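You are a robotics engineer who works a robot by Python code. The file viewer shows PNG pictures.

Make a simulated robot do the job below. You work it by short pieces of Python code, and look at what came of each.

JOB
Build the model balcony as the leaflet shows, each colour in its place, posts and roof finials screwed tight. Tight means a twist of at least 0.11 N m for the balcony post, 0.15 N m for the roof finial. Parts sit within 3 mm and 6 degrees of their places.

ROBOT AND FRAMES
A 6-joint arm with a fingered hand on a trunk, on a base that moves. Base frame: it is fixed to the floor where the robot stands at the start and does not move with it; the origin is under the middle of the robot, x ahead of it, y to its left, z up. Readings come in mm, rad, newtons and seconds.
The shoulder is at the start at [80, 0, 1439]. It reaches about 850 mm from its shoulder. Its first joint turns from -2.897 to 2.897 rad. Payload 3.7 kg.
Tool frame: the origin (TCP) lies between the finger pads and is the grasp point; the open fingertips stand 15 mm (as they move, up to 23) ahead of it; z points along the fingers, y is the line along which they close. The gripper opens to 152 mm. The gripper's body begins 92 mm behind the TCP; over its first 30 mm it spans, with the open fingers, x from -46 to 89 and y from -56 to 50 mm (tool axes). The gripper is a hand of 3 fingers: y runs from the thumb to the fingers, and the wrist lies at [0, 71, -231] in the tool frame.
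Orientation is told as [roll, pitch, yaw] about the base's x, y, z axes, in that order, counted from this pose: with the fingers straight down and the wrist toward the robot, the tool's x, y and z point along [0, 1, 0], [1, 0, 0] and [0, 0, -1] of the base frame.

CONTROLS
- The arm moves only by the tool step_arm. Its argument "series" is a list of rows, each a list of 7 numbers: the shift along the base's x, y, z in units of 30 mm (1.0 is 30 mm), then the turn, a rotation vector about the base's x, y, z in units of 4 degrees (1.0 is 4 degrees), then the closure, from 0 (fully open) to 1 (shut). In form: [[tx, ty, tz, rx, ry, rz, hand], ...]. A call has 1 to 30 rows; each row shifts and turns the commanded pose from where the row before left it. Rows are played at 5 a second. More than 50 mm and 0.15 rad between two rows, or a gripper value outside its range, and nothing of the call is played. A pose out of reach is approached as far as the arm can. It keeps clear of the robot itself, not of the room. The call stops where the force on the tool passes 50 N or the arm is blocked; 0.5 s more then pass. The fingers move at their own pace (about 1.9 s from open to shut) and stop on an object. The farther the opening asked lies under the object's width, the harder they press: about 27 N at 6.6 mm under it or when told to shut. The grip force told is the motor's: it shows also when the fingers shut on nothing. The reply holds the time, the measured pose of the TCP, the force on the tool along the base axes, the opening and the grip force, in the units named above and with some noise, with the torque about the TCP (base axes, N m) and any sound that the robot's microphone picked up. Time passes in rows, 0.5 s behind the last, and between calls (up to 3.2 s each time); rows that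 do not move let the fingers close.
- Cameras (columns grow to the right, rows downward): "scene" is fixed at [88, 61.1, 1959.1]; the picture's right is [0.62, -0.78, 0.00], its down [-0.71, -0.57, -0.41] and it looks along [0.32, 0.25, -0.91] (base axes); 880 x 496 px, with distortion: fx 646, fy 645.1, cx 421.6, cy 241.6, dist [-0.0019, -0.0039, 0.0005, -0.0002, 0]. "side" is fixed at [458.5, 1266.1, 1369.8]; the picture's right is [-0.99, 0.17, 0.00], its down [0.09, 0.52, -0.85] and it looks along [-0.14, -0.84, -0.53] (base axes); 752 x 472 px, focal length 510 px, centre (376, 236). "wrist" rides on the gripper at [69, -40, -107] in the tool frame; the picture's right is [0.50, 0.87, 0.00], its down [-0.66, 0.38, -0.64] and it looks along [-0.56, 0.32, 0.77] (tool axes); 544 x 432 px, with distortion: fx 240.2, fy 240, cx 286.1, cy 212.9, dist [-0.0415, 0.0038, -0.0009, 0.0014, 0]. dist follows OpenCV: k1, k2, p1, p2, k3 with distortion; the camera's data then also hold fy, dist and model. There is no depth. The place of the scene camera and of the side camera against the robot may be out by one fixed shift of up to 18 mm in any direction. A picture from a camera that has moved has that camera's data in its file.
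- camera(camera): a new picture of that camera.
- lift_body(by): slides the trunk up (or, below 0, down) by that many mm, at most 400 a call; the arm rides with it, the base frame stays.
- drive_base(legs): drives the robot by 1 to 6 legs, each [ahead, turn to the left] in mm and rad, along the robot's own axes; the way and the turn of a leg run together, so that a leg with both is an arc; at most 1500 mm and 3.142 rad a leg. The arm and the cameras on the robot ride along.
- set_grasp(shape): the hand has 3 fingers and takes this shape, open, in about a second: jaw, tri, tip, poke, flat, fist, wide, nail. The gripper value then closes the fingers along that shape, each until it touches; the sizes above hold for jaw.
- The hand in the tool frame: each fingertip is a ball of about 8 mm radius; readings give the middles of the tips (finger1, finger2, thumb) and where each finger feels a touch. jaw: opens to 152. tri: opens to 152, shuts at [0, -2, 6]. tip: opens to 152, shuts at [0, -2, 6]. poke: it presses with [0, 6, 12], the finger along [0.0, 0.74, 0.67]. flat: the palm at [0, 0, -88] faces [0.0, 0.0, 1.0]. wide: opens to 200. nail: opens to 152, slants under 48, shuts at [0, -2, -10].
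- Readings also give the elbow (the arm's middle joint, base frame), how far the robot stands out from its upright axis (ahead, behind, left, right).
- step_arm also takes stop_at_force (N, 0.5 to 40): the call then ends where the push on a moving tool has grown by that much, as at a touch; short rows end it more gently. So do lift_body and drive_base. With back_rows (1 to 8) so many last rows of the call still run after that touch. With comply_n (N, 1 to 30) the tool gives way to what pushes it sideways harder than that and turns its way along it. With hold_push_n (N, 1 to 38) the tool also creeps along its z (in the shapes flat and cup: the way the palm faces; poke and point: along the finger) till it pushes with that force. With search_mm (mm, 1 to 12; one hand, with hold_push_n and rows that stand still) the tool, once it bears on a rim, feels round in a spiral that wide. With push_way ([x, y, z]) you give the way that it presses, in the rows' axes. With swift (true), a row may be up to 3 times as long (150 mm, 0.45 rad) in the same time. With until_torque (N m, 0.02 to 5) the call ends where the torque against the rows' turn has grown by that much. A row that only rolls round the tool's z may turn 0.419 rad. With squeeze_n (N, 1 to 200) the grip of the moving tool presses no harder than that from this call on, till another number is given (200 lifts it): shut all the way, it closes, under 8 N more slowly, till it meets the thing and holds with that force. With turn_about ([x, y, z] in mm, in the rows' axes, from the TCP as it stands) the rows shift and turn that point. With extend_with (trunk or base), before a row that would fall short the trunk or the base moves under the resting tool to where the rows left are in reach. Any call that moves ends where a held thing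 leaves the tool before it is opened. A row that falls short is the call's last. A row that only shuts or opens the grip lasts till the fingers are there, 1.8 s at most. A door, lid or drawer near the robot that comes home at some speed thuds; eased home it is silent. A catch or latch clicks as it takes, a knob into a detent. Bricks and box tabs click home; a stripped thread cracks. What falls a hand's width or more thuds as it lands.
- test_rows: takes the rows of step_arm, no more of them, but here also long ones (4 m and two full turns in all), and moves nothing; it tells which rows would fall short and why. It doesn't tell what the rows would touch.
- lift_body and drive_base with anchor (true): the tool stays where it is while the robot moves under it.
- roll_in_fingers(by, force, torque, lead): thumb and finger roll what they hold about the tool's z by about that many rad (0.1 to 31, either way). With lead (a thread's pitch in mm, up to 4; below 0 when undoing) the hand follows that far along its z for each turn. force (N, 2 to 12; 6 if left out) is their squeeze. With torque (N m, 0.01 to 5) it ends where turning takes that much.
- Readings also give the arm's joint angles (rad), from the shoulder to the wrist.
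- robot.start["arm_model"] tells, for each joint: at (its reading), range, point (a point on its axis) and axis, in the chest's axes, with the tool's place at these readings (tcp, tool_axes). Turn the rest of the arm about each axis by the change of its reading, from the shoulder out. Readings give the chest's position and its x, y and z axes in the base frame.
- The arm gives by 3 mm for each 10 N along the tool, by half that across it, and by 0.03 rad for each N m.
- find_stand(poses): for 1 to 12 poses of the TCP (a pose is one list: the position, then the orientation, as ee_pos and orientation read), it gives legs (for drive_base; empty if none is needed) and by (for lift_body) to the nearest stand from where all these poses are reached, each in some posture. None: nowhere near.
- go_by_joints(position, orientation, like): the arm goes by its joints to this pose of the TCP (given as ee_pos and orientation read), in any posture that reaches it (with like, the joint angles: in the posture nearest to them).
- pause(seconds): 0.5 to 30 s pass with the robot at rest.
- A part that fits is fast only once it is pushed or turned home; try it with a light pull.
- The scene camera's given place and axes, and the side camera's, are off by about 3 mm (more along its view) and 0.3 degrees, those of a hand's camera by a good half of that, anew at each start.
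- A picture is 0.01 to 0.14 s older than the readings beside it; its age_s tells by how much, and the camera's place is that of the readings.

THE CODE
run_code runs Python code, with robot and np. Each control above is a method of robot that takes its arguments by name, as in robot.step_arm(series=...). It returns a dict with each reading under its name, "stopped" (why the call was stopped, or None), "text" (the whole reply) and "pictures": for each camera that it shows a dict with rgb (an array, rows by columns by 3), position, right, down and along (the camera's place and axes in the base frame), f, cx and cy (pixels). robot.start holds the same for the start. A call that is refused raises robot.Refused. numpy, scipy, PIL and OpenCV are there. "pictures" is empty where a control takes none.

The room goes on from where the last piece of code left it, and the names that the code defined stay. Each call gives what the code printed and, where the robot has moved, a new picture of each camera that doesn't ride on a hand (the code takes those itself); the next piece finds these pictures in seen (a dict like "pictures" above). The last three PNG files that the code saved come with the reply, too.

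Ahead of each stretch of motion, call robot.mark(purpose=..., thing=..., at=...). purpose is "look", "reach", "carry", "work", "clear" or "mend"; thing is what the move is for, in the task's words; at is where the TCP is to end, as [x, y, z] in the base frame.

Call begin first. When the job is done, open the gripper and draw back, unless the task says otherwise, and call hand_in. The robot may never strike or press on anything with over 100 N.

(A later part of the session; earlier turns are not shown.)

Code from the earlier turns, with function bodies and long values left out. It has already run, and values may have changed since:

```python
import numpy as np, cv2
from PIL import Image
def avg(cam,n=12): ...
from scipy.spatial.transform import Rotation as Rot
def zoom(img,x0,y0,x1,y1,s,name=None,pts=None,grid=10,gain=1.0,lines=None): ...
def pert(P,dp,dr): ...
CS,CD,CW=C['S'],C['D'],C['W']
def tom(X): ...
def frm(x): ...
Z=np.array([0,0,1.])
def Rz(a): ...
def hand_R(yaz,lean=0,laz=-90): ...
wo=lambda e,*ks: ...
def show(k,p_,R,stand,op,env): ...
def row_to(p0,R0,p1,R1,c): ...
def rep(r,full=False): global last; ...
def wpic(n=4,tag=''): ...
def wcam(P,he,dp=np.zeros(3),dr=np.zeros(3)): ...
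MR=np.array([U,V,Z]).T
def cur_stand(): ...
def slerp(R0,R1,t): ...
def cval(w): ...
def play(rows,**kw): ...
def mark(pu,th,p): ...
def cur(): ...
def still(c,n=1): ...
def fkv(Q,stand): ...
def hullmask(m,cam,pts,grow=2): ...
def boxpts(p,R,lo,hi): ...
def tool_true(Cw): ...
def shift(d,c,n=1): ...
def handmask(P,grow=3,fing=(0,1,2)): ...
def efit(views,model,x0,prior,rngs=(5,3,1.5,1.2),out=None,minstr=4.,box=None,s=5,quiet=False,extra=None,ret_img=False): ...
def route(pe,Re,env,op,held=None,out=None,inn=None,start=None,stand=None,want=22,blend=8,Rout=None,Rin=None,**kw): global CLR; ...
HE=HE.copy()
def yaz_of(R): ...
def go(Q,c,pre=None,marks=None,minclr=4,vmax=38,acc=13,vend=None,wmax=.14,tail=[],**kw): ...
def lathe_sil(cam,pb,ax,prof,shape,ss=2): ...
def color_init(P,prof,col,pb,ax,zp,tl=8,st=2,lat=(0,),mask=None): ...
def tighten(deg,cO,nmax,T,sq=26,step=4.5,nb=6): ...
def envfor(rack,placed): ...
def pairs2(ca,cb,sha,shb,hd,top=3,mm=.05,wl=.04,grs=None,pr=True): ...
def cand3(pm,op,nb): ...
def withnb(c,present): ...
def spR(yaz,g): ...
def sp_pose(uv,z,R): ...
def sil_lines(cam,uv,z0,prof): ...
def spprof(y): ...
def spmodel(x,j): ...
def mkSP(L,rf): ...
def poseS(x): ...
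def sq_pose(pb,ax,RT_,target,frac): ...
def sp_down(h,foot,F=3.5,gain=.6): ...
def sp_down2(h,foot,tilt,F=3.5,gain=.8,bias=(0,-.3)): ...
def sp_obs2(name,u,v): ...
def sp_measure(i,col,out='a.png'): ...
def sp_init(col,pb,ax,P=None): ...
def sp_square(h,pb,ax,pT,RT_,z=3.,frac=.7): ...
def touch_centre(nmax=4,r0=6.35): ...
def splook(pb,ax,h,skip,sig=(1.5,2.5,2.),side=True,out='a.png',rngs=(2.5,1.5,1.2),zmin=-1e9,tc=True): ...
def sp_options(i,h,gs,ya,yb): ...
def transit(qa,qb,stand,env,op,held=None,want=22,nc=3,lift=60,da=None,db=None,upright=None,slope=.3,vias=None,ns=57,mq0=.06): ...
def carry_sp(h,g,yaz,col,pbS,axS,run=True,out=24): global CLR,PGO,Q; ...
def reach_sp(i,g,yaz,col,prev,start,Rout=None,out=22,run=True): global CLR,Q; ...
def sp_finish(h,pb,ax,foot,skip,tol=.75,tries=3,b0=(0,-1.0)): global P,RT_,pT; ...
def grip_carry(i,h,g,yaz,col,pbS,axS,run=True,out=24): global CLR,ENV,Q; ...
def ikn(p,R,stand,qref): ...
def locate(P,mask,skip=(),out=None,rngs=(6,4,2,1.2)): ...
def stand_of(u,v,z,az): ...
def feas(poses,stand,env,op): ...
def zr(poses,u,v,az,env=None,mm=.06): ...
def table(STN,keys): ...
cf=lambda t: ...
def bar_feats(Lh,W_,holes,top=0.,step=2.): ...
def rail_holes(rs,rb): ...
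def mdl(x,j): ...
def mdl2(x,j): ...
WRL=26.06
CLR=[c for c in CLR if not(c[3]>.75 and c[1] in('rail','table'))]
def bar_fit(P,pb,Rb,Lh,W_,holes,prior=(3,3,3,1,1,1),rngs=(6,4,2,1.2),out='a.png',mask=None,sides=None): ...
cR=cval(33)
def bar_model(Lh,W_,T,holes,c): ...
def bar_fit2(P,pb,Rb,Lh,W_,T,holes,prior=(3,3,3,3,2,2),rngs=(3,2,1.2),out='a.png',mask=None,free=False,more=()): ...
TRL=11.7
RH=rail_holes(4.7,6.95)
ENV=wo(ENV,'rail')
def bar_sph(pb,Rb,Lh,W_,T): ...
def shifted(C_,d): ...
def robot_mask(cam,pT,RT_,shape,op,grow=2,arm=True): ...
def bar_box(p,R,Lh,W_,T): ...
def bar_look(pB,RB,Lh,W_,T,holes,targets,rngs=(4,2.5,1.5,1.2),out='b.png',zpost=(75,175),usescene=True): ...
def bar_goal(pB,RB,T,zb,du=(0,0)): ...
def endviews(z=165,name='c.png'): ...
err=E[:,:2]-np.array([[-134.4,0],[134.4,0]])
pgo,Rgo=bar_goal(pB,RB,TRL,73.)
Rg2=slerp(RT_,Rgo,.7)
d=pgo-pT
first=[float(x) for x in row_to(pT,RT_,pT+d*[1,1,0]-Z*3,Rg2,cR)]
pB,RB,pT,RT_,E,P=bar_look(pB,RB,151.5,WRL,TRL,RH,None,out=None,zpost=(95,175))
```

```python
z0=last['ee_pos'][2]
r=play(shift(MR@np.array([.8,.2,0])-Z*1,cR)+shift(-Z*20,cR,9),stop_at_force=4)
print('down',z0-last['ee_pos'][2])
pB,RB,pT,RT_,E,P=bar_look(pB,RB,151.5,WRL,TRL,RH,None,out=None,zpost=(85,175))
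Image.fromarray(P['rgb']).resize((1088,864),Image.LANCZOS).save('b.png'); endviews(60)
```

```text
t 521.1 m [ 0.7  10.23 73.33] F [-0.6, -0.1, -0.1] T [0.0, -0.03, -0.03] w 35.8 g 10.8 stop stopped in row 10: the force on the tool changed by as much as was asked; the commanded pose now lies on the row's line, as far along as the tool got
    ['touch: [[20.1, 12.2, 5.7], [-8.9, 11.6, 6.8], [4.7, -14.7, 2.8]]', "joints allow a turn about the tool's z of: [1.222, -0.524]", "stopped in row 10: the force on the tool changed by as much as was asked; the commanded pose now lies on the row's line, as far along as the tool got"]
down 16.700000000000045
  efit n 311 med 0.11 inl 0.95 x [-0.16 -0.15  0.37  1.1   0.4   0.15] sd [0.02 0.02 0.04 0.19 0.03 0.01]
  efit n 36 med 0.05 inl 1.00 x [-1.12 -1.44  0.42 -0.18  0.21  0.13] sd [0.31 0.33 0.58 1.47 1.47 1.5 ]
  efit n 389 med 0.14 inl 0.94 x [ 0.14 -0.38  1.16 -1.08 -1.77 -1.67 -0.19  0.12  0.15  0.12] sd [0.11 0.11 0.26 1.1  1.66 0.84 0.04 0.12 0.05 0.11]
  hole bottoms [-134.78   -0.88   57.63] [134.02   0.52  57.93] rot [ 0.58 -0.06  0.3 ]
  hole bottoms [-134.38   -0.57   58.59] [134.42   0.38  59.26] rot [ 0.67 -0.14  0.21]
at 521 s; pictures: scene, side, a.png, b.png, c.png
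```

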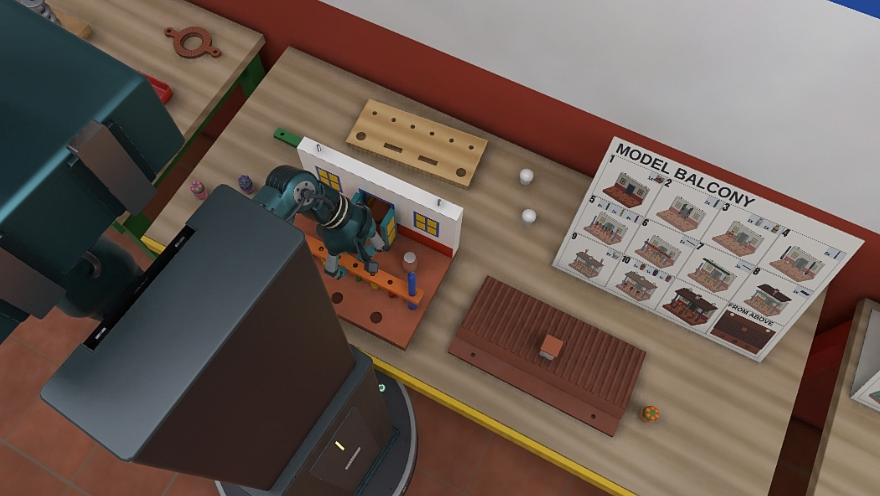

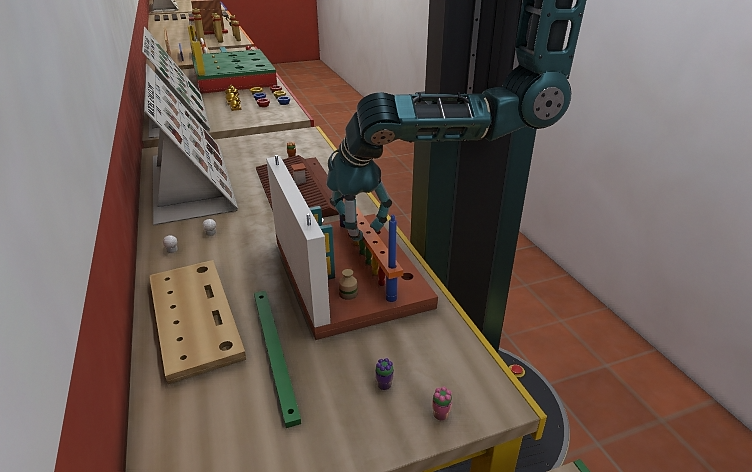

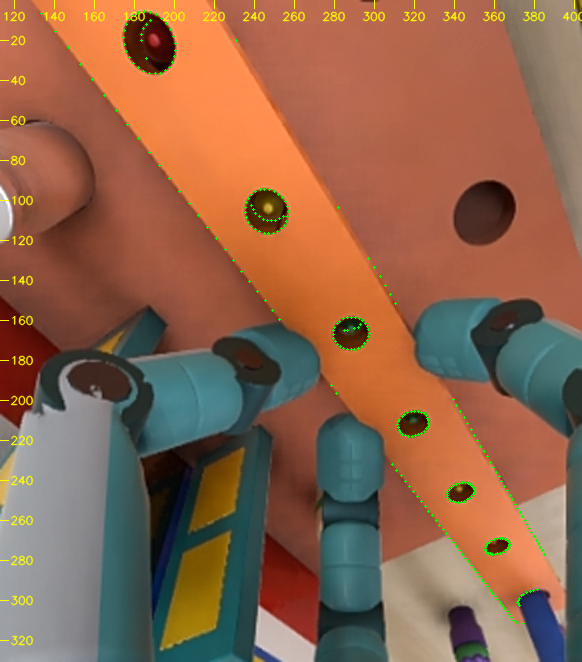

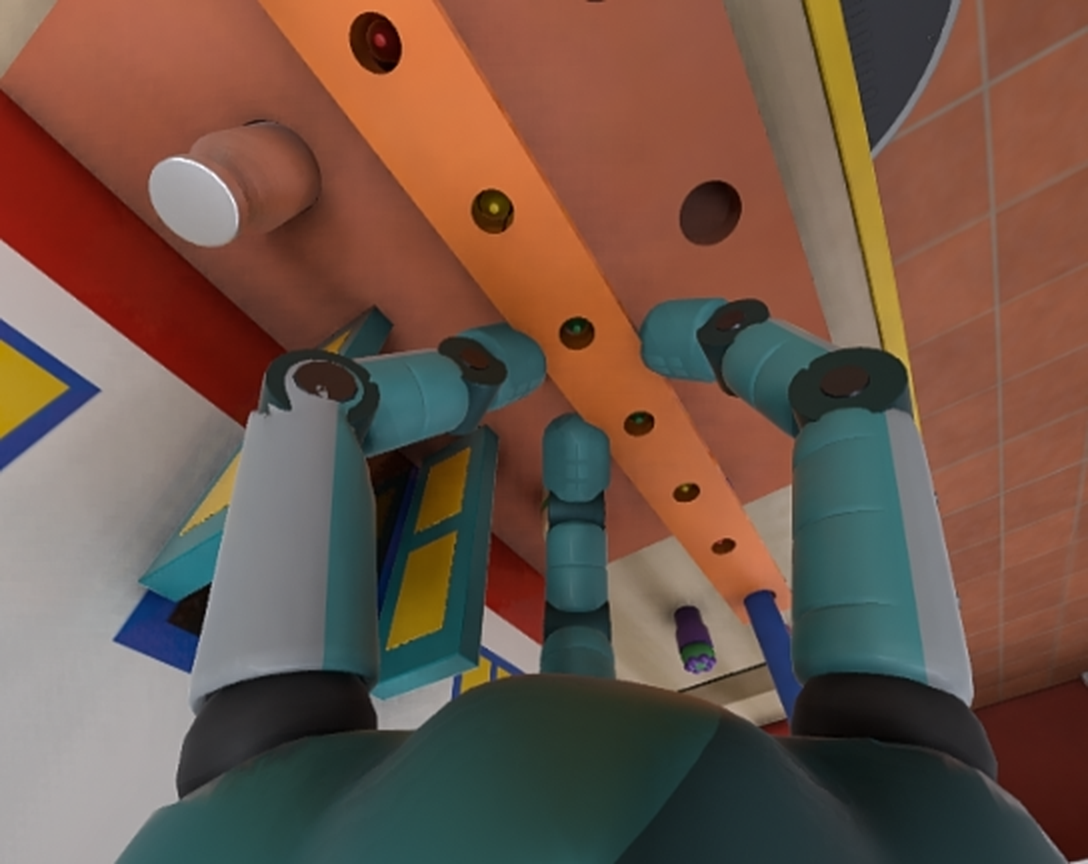

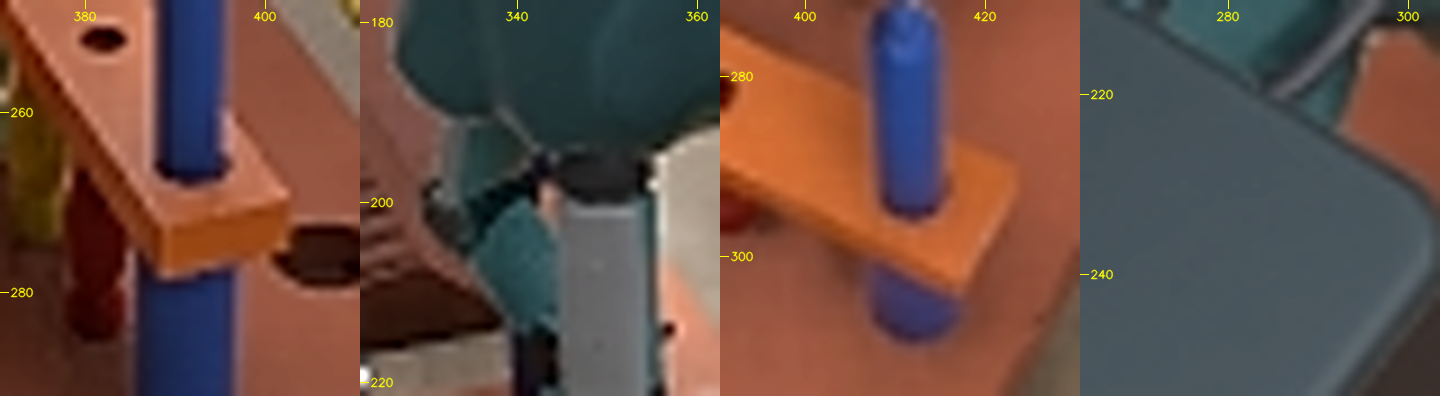

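```python
ENV['Rail']=('b',(0,0,64.8),(151.5,13,6),0)
for k in list(ENV):
    if k.startswith('Sp') and k.endswith('pin'): del ENV[k]
sh,hd=cur_stand(); print(tom(sh))
eb=wo(ENV,'beam','table')
for z in (540,560,580):
    for u in (-161,-180,-200):
        show('z%d u%d'%(z,u),(u,215.6+7.5+(-161-u)*.026,-9),hand_R(-151.5),(sh+Z*(z-tom(sh)[2]),hd),50,eb)
for u in (-20,-39):
    for z in (175,215): show('pl%d z%d'%(u,z),(u,9,z),hand_R(-150,4,90),(sh,hd),34,ENV)
```

```text
[-100.28 -262.6   668.03]
  z540 u-161 [ 1.21  0.55  0.98 -0.69 -1.39 -1.72] 566 [(8.5, 'wall', 'fing'), (12.0, 'rack', 'fing'), (19.8, 'floor', 'fing')]
  z540 u-180 [ 1.17  0.58  0.93 -0.69 -1.4  -1.68] 571 [(10.5, 'rack', 'fing'), (12.6, 'wall', 'cam'), (27.4, 'floor', 'fing')]
  z540 u-200 [ 1.13  0.61  0.87 -0.7  -1.4  -1.63] 576 [(8.9, 'rack', 'fing'), (13.1, 'wall', 'cam'), (42.0, 'floor', 'fing')]
  z560 u-161 [ 1.21  0.57  0.86 -0.7  -1.32 -1.66] 577 [(8.5, 'wall', 'fing'), (12.0, 'rack', 'fing'), (19.8, 'floor', 'fing')]
  z560 u-180 [ 1.17  0.6   0.81 -0.71 -1.32 -1.61] 582 [(10.5, 'rack', 'fing'), (12.6, 'wall', 'cam'), (27.4, 'floor', 'fing')]
  z560 u-200 [ 1.13  0.64  0.74 -0.71 -1.32 -1.56] 588 [(8.9, 'rack', 'fing'), (13.1, 'wall', 'cam'), (42.0, 'floor', 'fing')]
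  z580 u-161 [ 1.21  0.61  0.72 -0.72 -1.23 -1.59] 589 [(8.5, 'wall', 'fing'), (12.0, 'rack', 'fing'), (19.8, 'floor', 'fing')]
  z580 u-180 [ 1.17  0.64  0.65 -0.73 -1.23 -1.53] 594 [(10.5, 'rack', 'fing'), (12.6, 'wall', 'cam'), (27.4, 'floor', 'fing')]
  z580 u-200 [ 1.13  0.69  0.55 -0.74 -1.22 -1.47] 599 [(8.9, 'rack', 'fing'), (13.1, 'wall', 'cam'), (42.0, 'floor', 'fing')]
  pl-20 z175 [ 1.55 -0.1   2.12 -0.57 -1.64 -2.34] 363 [(66.6, 'D0', 'fing'), (71.0, 'PL', 'fing'), (71.9, 'D1', 'fing')]
  pl-20 z215 [ 1.55 -0.05  2.23 -0.58 -1.77 -2.43] 335 [(86.8, 'PLt', 'fing'), (90.2, 'PL', 'fing'), (93.9, 'wall', 'fing')]
  pl-39 z175 [ 1.47 -0.1   2.12 -0.59 -1.67 -2.29] 362 [(54.5, 'PL', 'fing'), (54.7, 'PLt', 'fing'), (67.8, 'D0', 'fing')]
  pl-39 z215 [ 1.47 -0.05  2.23 -0.61 -1.81 -2.38] 335 [(72.3, 'PLt', 'fing'), (74.6, 'PL', 'fing'), (93.9, 'wall', 'fing')]
at 521 s; pictures: none, as the robot has not moved
```

```python
Rb_=hand_R(-151.5); pre=np.array([-178,215.6+7.5+9,28.])
vias=[[(-5,12,160),(-50,70,245),(-160,190,250),(-180,235,190)]]
Q=route(frm(pre+[0,0,118]),Rb_,ENV,50,out=Z*22,start=(pT,RT_),want=20,vias=vias)
p_,R_,_,_=fkv(Q,cur_stand()); print(tom(p_[::len(p_)//10]).round().tolist())
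for dz in (0,40,80,118): show('dz%d'%dz,pre+[0,0,118-dz],Rb_,(sh-Z*dz,hd),50,ENV)
CLR=[c for c in CLR if not(c[3]<.06 and c[1] in('Rail',))]
```

```text
cost 70
  clear: [(0.4, 'Rail', 'fing', 0.0), (13.5, 'Sp3', 'fing', 0.0), (13.6, 'Sp2', 'fing', 0.0), (19.6, 'Sp4', 'fing', 0.0), (19.6, 'wsL', 'fing', 0.72), (19.9, 'D0', 'fing', 0.0)]
  q min [ 1.18 -0.11  1.01 -0.69 -1.82 -2.28] max [ 1.62  0.59  1.98 -0.58 -1.29 -1.75] margin 0.18
  length 402 top 228
[[1.0, 10.0, 74.0], [-1.0, 13.0, 114.0], [-10.0, 30.0, 148.0], [-25.0, 53.0, 177.0], [-44.0, 80.0, 201.0], [-66.0, 108.0, 218.0], [-90.0, 139.0, 227.0], [-114.0, 171.0, 225.0], [-137.0, 197.0, 207.0], [-157.0, 216.0, 179.0], [-177.0, 231.0, 148.0]]
         dz0 [ 1.18  0.59  1.01 -0.69 -1.46 -1.75] 563 [(28.6, 'wall', 'fing'), (58.9, 'wsL', 'fing'), (140.9, 'rack', 'fing')]
        dz40 [ 1.18  0.59  1.01 -0.69 -1.46 -1.75] 563 [(23.6, 'wall', 'fing'), (43.7, 'wsL', 'cam'), (101.2, 'rack', 'fing')]
        dz80 [ 1.18  0.59  1.01 -0.69 -1.46 -1.75] 563 [(23.0, 'wall', 'cam'), (34.4, 'wsL', 'cam'), (61.7, 'rack', 'fing')]
       dz118 [ 1.18  0.59  1.01 -0.69 -1.46 -1.75] 563 [(21.1, 'wall', 'cam'), (25.2, 'rack', 'fing'), (28.9, 'beam', 'fing')]
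at 521 s; pictures: none, as the robot has not moved
```

```python
cf=lambda t: cval(56) if t<.4 else cval(50)
r=go(Q,cf,pre=(('clear','handrail',np.array(last['ee_pos'])+Z*40),still(cval(56))),marks=('reach','beam',frm([-170,223,-10])),minclr=6,vmax=34,acc=10)
if r and not r['stopped']:
    r=robot.lift_body(by=-118); rep(r)
    P=wpic(6); PBM=P; Image.fromarray(P['rgb']).resize((1088,864),Image.LANCZOS).save('c.png')
```

```text
15 rows: every row is in reach
t 522.1 m [-0.22 10.72 73.23] F [-0.7, 0.2, 0.6] T [-0.02, 0.02, -0.01] w 54.7 g 0.0 stop None
    ['mean force: [-0.27, 0.2, 0.28]', "joints allow a turn about the tool's z of: [1.222, -0.524]"]
t 525.6 m [-179.28  231.1   145.33] F [-0.3, -0.1, -0.5] T [0.01, -0.03, 0.01] w 48.5 g 0.1 stop None
    ["joints allow a turn about the tool's z of: [0.698, -1.047]"]
t 527.5 m [-179.26  232.22   28.83] F [-0.3, -0.1, -0.7] T [0.0, -0.01, 0.03] w 48.5 g 0.0 stop None
at 528 s; pictures: scene, side, c.png
```

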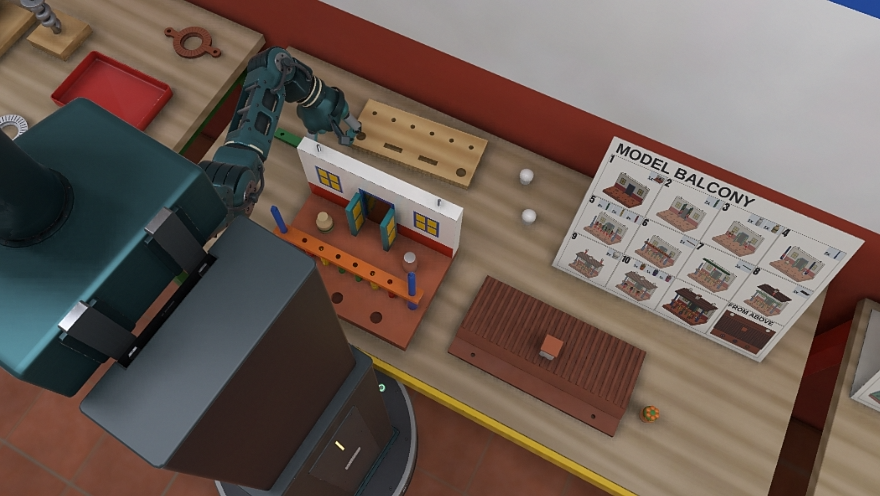

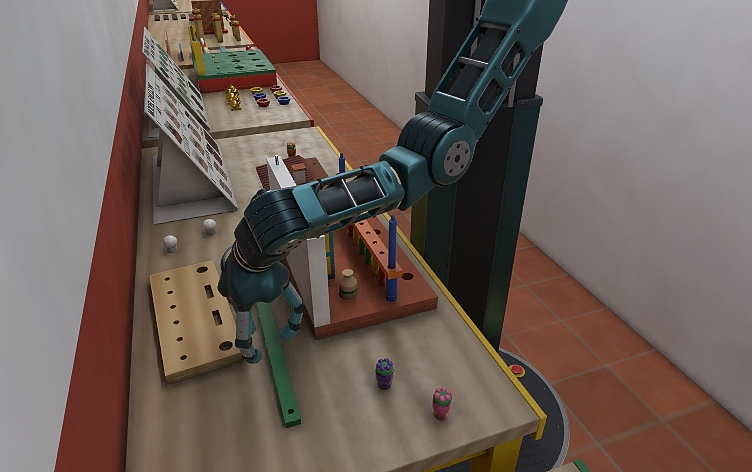

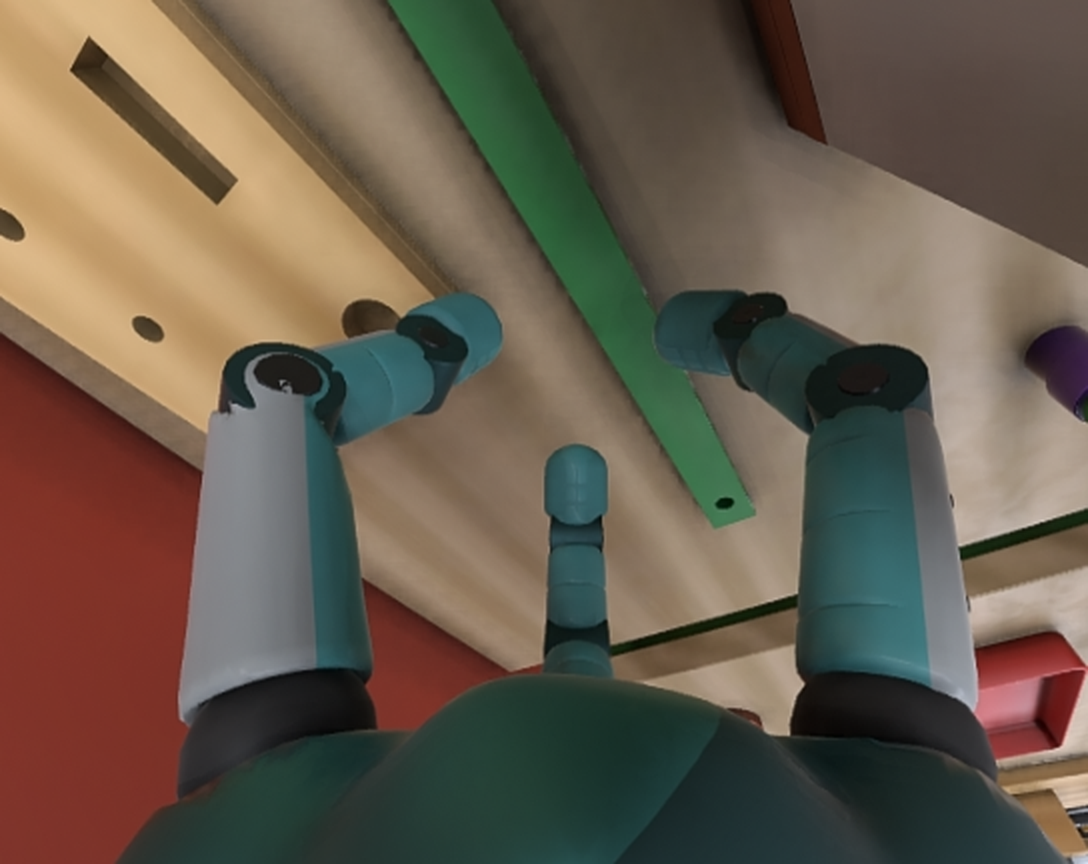

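```python
I=avg('side',10); J=avg('scene',10); cam=wcam(P,HE); p0,R0=tool_true(cam)
ms=robot_mask(CD,p0,R0,I['rgb'].shape[:2],49); mj=robot_mask(CS,p0,R0,J['rgb'].shape[:2],49); wl=ENV['wall']; hullmask(mj,CS,frm(boxpts(np.array(wl[1],float),np.eye(3),-np.array(wl[2]),np.array(wl[2]))),2)
views=[(P['f32'],handmask(P,3)),(I['f32'],ms),(J['f32'],mj)]
def mdl(x,j):
    c=(pert(cam,x[8:11],np.zeros(3)),CD,CS)[j]; R=MR@Rz(np.radians(x[3])); pb=frm(x[:3]); c0=(cam,CD,CS)[j]['position']
    Pn,Tn,vis=bar_model(x[4],x[5],x[6],[(-134.4,x[7]),(134.4,x[7])],(MR@Rz(np.radians(-1.5))).T@(c0-frm([-161,215.6,-17]))); 
    if j==0:
        t=np.linspace(-145,100,80); Pn=np.vstack([Pn,np.c_[t,np.full(80,-x[5]/2),np.zeros(80)]]); Tn=np.vstack([Tn,np.tile([1.,0,0],(80,1))]); vis=np.r_[vis,np.ones(80,bool)]
    return pb+Pn@R.T,Tn@R.T,c,lambda:vis
xb=efit(views,mdl,[-161,215.6,-17,-1.5,151.5,22,10.5,4,0,0,0],[3,3,2,1,1,1.5,1.5,.6,1.5,1.5,1.5],(6,4,2.5,1.5,1.2),'a.png',3)
im=Image.open('a.png'); im.resize((im.size[0]*2//3,im.size[1]*2//3),Image.LANCZOS).save('a.png')
```

```text
efit n 443 med 0.13 inl 0.96 x [-161.93  215.61  -15.77   -1.38  150.61   21.09   12.16    4.15   -0.47    2.51   -2.96] sd [0.18 0.04 0.22 0.01 0.19 0.07 0.32 0.05 0.06 0.68 0.53]
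at 528 s; pictures: a.png
```

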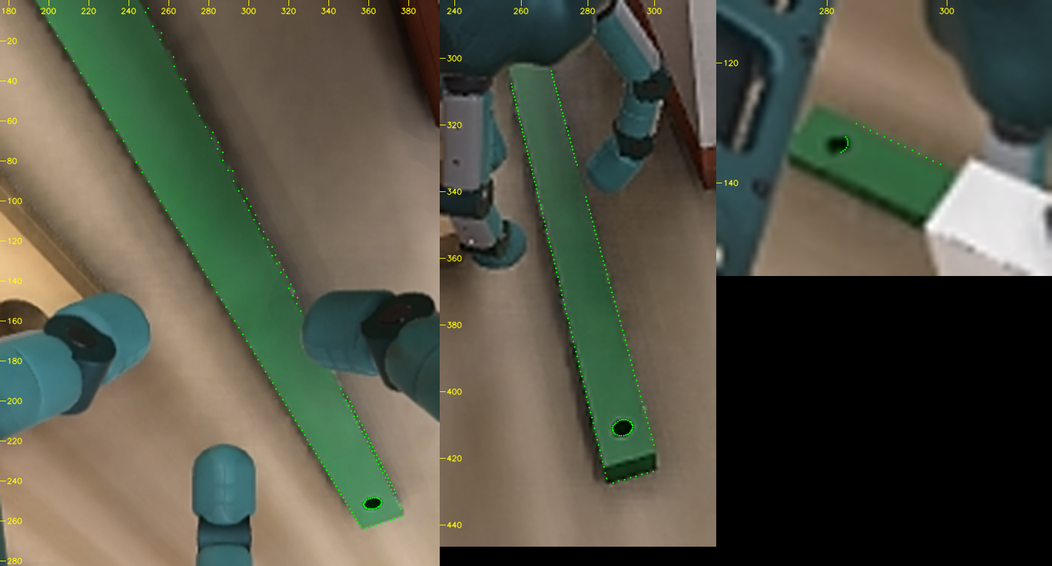

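```python
import inspect
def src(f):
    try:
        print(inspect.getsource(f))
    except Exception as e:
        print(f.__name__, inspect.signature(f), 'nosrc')
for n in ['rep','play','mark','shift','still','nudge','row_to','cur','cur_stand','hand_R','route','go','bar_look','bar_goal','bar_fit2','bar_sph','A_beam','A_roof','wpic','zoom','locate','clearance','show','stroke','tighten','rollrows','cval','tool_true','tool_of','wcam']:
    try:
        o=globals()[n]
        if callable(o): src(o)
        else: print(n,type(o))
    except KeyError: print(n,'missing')
print(last.keys())
print(last['text'])
print(list(ENV.keys()))
```

```text
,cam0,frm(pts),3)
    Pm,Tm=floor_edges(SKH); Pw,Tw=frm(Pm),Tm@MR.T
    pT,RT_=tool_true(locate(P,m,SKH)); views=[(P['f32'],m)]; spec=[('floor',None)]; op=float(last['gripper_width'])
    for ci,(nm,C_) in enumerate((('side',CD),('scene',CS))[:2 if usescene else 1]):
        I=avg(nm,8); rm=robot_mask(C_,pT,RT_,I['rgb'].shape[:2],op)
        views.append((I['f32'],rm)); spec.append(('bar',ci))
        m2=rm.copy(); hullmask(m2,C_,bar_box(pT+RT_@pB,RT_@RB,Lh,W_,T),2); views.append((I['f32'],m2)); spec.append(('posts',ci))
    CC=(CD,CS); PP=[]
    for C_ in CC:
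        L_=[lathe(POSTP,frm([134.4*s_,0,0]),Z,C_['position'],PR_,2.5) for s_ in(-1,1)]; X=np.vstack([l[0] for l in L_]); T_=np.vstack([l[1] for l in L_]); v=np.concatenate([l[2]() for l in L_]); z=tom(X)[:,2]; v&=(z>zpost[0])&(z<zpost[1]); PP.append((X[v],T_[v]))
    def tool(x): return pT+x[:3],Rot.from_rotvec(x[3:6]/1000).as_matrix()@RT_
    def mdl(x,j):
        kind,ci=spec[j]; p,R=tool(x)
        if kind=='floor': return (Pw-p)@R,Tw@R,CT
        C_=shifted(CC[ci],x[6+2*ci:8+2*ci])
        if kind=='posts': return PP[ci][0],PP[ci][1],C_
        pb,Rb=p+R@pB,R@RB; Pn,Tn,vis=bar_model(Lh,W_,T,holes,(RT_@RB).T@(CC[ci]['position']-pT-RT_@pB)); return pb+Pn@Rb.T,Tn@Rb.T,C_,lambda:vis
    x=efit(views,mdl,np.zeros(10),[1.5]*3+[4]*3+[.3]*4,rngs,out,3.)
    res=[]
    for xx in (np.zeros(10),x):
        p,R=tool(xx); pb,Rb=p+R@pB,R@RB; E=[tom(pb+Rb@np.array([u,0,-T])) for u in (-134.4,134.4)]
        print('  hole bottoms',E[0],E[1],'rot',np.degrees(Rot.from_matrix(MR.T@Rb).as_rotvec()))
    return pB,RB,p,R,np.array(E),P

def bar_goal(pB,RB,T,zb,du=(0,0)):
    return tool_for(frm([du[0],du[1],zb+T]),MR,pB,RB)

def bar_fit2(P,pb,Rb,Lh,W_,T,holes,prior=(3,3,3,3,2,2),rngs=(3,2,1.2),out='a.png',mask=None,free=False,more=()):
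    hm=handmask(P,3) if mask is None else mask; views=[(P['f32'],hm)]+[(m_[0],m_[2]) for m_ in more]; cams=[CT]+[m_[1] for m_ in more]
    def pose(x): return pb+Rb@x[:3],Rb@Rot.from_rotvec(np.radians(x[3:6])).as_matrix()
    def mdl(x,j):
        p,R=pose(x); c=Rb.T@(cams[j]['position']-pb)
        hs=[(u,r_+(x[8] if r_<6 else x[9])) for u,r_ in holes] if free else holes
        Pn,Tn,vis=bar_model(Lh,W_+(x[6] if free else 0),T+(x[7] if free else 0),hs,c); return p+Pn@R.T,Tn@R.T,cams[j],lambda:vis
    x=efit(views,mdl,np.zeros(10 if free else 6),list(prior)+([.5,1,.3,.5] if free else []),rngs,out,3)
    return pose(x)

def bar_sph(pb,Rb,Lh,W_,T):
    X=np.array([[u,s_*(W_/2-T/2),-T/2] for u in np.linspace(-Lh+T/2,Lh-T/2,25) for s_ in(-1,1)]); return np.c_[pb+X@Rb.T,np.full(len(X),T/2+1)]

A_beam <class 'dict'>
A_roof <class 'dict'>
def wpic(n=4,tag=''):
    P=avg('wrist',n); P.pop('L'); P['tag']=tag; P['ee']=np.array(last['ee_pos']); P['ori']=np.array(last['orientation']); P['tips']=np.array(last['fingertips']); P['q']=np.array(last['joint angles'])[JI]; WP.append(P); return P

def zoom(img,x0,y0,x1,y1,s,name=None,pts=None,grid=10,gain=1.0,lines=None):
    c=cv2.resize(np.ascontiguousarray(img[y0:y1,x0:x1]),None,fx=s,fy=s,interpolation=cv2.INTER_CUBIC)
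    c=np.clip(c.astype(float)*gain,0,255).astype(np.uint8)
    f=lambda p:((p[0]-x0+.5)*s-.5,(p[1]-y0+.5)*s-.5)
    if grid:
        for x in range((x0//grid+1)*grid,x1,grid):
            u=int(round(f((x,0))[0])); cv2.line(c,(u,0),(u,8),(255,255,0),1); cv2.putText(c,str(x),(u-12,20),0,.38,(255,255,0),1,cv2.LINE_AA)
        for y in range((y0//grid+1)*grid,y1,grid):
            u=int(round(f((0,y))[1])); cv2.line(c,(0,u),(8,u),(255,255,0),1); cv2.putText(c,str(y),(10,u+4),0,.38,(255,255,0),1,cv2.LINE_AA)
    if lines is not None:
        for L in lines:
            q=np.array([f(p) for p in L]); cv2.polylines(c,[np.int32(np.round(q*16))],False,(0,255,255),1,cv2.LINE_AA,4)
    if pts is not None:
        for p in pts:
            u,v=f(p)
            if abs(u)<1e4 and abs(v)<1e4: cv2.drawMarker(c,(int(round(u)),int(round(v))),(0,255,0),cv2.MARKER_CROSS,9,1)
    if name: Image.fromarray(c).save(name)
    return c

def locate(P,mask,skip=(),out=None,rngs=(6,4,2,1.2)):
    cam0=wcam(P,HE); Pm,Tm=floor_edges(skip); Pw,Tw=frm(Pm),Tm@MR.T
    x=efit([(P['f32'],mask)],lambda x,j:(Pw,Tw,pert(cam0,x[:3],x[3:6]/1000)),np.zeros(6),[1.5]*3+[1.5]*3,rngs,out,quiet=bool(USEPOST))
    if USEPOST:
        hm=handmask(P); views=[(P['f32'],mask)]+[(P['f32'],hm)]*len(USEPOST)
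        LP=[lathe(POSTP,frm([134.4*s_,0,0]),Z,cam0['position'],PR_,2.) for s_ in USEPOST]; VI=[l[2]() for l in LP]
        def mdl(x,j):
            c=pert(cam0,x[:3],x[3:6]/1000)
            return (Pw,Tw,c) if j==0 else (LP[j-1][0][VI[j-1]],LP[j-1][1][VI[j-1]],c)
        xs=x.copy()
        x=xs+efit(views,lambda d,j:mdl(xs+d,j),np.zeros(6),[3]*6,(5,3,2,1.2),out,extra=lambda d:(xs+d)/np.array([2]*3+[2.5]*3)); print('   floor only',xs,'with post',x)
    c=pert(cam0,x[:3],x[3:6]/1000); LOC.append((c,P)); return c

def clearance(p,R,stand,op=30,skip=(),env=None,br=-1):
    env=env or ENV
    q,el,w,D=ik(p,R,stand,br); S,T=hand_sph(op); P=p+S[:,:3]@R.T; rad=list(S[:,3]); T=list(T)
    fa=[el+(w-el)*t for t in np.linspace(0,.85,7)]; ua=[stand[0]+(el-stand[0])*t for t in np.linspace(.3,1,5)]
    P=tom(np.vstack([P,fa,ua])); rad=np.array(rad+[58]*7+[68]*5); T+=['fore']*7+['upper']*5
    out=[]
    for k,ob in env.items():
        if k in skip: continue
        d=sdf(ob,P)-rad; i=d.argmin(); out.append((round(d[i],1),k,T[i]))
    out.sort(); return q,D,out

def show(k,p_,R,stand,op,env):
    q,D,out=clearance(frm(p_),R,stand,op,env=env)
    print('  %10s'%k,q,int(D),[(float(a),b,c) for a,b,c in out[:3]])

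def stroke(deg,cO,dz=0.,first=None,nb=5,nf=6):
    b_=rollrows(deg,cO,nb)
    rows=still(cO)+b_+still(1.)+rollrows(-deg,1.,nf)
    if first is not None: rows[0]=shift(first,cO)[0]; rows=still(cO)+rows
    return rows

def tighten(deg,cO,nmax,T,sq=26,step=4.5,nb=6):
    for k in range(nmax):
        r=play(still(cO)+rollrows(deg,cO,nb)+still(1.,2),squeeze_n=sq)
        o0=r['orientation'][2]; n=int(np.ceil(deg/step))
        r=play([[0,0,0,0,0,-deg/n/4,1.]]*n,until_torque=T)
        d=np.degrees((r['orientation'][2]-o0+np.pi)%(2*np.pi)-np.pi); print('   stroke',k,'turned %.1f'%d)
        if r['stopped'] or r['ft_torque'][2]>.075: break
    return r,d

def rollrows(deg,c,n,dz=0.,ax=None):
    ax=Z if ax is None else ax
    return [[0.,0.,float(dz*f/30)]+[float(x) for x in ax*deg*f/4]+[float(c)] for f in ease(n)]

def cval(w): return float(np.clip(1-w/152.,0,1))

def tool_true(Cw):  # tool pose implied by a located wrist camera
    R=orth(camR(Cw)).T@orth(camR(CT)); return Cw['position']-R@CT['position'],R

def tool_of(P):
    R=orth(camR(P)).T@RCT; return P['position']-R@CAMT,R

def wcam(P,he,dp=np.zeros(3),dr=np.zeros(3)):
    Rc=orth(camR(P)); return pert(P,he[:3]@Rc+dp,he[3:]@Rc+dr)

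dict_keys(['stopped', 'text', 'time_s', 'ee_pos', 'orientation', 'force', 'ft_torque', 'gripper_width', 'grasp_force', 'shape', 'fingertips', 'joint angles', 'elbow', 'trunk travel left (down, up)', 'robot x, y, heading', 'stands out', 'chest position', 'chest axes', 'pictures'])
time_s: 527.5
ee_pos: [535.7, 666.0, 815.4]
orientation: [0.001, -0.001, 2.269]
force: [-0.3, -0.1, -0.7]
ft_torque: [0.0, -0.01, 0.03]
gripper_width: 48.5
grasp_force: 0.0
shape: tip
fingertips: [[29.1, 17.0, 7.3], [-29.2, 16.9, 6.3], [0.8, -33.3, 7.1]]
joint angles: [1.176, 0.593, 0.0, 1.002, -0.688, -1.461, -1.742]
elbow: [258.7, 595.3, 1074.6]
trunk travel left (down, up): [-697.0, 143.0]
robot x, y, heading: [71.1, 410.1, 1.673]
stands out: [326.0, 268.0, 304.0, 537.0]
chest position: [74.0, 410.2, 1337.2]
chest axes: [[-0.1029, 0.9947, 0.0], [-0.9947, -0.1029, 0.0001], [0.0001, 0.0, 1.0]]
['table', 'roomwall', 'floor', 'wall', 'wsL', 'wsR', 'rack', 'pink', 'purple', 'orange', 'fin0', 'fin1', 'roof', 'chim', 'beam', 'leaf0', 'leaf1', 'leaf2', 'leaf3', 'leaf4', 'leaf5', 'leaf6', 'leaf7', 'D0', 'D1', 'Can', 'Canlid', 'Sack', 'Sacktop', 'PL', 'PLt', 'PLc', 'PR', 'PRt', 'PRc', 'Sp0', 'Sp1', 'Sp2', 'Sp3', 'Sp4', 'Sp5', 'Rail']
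at 528 s; pictures: none, as the robot has not moved
```

```python
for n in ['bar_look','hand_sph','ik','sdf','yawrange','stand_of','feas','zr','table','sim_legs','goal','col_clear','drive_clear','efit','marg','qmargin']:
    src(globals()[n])
P=wpic(4); zoom(P['rgb'],0,0,544,432,2,'a.png',grid=50)
```

```text
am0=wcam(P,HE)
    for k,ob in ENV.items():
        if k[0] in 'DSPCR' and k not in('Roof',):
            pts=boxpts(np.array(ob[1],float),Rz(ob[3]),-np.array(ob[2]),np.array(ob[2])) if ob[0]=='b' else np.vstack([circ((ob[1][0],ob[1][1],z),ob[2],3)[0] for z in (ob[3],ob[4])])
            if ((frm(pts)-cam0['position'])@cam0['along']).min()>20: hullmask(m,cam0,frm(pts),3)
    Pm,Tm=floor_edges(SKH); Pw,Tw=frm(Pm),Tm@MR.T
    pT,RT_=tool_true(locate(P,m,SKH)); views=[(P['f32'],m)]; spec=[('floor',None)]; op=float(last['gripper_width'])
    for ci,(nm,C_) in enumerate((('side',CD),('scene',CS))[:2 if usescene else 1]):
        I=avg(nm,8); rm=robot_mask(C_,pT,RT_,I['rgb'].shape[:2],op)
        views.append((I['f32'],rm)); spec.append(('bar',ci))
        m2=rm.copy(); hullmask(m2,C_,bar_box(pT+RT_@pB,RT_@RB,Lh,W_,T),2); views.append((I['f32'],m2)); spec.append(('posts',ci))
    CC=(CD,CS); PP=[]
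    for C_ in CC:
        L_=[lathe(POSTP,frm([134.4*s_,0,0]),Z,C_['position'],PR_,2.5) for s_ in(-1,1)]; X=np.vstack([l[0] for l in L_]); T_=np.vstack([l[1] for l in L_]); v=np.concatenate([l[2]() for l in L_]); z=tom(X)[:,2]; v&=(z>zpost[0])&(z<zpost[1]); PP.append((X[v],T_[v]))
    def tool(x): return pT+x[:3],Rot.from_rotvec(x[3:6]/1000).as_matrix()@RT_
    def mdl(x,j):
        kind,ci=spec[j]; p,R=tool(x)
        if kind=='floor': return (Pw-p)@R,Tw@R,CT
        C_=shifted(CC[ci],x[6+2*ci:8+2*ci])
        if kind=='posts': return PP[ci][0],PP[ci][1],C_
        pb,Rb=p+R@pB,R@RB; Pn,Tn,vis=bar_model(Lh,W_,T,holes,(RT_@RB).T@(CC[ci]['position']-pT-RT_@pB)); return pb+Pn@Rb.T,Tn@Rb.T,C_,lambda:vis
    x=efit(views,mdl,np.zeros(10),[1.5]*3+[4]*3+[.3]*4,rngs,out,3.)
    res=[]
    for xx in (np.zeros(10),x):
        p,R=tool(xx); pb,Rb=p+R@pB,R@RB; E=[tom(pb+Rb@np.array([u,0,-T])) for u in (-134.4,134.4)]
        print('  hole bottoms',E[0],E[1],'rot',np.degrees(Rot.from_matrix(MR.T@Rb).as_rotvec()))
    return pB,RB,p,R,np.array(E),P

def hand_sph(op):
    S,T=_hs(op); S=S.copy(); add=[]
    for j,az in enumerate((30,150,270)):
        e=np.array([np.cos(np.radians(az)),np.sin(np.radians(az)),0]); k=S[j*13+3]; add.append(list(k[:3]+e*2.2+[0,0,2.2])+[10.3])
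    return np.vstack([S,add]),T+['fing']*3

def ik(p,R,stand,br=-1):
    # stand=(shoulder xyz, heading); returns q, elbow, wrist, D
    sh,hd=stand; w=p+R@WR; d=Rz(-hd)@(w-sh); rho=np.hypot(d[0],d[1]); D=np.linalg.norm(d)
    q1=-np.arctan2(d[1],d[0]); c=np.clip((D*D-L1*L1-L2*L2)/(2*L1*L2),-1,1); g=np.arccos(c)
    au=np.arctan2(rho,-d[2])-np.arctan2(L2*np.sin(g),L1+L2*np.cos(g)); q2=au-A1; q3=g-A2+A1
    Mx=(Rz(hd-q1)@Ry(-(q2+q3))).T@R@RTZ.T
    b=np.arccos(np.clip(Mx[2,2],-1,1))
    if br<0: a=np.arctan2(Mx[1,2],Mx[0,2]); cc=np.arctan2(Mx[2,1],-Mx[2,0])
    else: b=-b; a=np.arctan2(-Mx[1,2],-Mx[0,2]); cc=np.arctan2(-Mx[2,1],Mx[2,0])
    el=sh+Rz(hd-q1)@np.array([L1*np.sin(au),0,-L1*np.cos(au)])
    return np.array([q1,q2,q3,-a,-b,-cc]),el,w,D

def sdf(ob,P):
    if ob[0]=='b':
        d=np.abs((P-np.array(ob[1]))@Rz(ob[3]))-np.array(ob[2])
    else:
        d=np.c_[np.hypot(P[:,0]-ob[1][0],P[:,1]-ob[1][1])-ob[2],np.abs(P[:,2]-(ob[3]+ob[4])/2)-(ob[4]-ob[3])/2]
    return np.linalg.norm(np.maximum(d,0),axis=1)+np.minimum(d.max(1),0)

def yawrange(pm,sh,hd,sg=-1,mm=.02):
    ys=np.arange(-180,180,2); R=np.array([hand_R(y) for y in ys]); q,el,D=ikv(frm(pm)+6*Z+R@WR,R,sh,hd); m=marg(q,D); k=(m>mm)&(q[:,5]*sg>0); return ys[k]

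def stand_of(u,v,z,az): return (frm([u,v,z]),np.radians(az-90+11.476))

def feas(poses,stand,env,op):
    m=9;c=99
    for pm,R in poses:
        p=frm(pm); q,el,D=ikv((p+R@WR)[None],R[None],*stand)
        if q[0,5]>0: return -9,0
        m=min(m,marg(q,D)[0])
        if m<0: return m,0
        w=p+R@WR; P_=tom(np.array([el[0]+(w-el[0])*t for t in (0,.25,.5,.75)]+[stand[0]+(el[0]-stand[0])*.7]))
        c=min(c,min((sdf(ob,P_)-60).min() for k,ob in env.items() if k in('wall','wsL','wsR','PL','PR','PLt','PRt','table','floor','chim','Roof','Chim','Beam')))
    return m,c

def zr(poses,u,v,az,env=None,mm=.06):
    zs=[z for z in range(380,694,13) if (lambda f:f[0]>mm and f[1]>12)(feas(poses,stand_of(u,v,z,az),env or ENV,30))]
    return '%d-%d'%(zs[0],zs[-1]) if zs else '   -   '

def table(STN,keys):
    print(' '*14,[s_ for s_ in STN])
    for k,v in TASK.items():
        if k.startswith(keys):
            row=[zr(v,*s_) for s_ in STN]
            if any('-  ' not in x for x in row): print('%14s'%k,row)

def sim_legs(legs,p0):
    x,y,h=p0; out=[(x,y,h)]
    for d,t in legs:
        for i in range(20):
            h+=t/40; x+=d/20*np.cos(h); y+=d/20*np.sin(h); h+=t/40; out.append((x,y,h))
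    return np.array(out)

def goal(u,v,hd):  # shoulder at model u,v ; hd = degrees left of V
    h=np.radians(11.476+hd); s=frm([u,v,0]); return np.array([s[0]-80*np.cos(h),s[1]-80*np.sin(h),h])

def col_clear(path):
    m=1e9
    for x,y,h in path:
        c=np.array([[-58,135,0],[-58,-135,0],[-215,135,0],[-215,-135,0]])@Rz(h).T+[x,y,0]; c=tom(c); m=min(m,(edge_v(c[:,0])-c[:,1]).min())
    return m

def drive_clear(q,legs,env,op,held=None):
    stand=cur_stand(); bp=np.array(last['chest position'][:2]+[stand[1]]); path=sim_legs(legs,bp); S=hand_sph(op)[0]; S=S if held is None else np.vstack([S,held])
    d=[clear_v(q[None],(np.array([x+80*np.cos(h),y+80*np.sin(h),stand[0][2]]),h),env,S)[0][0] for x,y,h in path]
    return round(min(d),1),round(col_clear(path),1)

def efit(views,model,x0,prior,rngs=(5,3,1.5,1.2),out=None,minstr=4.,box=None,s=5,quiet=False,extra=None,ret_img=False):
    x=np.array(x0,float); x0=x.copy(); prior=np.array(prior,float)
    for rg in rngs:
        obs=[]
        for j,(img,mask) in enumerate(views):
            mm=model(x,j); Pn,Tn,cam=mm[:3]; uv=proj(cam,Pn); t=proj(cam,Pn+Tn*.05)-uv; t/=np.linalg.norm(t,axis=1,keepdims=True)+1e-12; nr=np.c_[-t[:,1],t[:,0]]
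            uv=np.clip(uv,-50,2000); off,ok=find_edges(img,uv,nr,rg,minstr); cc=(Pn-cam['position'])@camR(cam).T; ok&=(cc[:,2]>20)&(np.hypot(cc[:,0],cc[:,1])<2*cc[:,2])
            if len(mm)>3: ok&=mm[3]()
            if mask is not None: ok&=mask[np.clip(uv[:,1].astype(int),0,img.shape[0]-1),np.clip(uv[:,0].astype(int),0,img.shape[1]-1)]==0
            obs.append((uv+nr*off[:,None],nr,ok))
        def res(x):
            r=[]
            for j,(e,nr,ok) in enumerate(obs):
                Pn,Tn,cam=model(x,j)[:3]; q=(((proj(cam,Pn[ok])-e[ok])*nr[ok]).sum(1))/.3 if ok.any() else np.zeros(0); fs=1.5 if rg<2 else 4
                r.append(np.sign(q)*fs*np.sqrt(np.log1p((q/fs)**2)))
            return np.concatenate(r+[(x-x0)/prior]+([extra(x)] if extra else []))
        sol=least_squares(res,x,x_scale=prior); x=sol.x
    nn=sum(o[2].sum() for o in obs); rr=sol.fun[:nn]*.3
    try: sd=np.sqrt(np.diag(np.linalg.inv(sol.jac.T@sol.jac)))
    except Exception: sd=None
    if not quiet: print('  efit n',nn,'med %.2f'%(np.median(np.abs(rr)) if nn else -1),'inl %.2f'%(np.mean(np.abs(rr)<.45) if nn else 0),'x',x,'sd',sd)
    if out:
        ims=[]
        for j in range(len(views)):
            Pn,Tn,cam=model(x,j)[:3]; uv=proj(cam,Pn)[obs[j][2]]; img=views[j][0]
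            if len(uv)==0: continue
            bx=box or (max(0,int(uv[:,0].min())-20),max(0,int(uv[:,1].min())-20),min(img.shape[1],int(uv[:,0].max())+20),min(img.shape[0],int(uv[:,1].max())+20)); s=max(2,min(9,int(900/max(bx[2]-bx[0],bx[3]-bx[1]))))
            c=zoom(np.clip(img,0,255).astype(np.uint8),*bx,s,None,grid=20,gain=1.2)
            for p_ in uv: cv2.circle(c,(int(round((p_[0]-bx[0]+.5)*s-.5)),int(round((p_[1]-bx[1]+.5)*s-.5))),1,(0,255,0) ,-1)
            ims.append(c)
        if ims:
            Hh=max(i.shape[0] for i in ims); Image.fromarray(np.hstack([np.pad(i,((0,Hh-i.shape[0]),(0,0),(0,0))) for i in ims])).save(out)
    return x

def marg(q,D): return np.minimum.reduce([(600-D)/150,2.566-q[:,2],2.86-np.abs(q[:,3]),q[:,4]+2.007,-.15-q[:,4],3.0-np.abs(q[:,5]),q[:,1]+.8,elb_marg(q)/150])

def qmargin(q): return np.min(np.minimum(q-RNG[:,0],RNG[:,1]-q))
at 528 s; pictures: a.png
```

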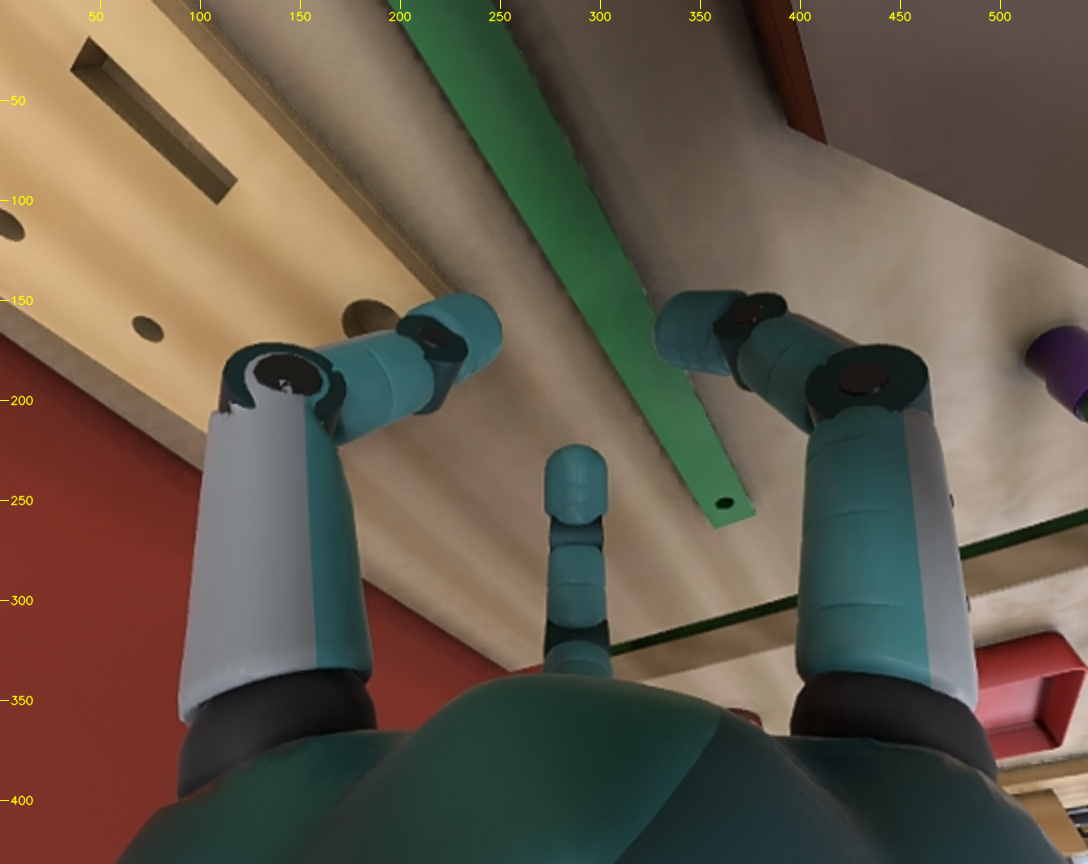

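```python
p0,R0=cur(); print(tom(p0),yaz_of(R0))
pg=frm([-168.5,222.8,-1.]); Rg=hand_R(-151.4)
show('grip',np.array([-168.5,222.8,-11.]),Rg,cur_stand(),48,wo(ENV,'beam','table'))
mark('reach','beam',frm([-168.5,222.8,-11]))
c=cval(50)
d=pg-p0; dl=np.array([d[0],d[1],0]); rv=np.degrees(Rot.from_matrix(Rg@R0.T).as_rotvec())/4
rows=[list((dl*a+Z*d[2]*b)/30)+list(rv*a)+[c] for a,b in ((.3,.15),(.5,.35),(.2,.3),(0,.2))]
rows+=shift([0,0,-14],c,5)
r=play([[float(x) for x in r_] for r_ in rows],stop_at_force=2.5)
print(r['fingertips'])
P=wpic(2); zoom(P['rgb'],100,40,460,330,3,'a.png',grid=50)
```

```text
[-180.25  231.59   28.17] -151.36246781732117
        grip [ 1.19  0.57  0.89 -0.7  -1.35 -1.67] 575 [(10.9, 'rack', 'fing'), (10.9, 'wall', 'fing'), (21.8, 'floor', 'fing')]
t 530.4 m [-168.39  222.88  -10.07] F [1.2, 0.2, 1.2] T [-0.03, 0.04, -0.01] w 48.7 g 0.1 stop stopped in row 9: the force on the tool changed by as much as was asked; the commanded pose now lies on the row's line, as far along as the tool got
    ['touch: [[28.9, 17.3, 16.0], -, -]', "joints allow a turn about the tool's z of: [0.524, -1.047]", "stopped in row 9: the force on the tool changed by as much as was asked; the commanded pose now lies on the row's line, as far along as the tool got"]
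[[29.4, 16.5, 6.7], [-29.2, 16.9, 6.3], [0.8, -33.3, 7.1]]
at 530 s; pictures: scene, side, a.png
```

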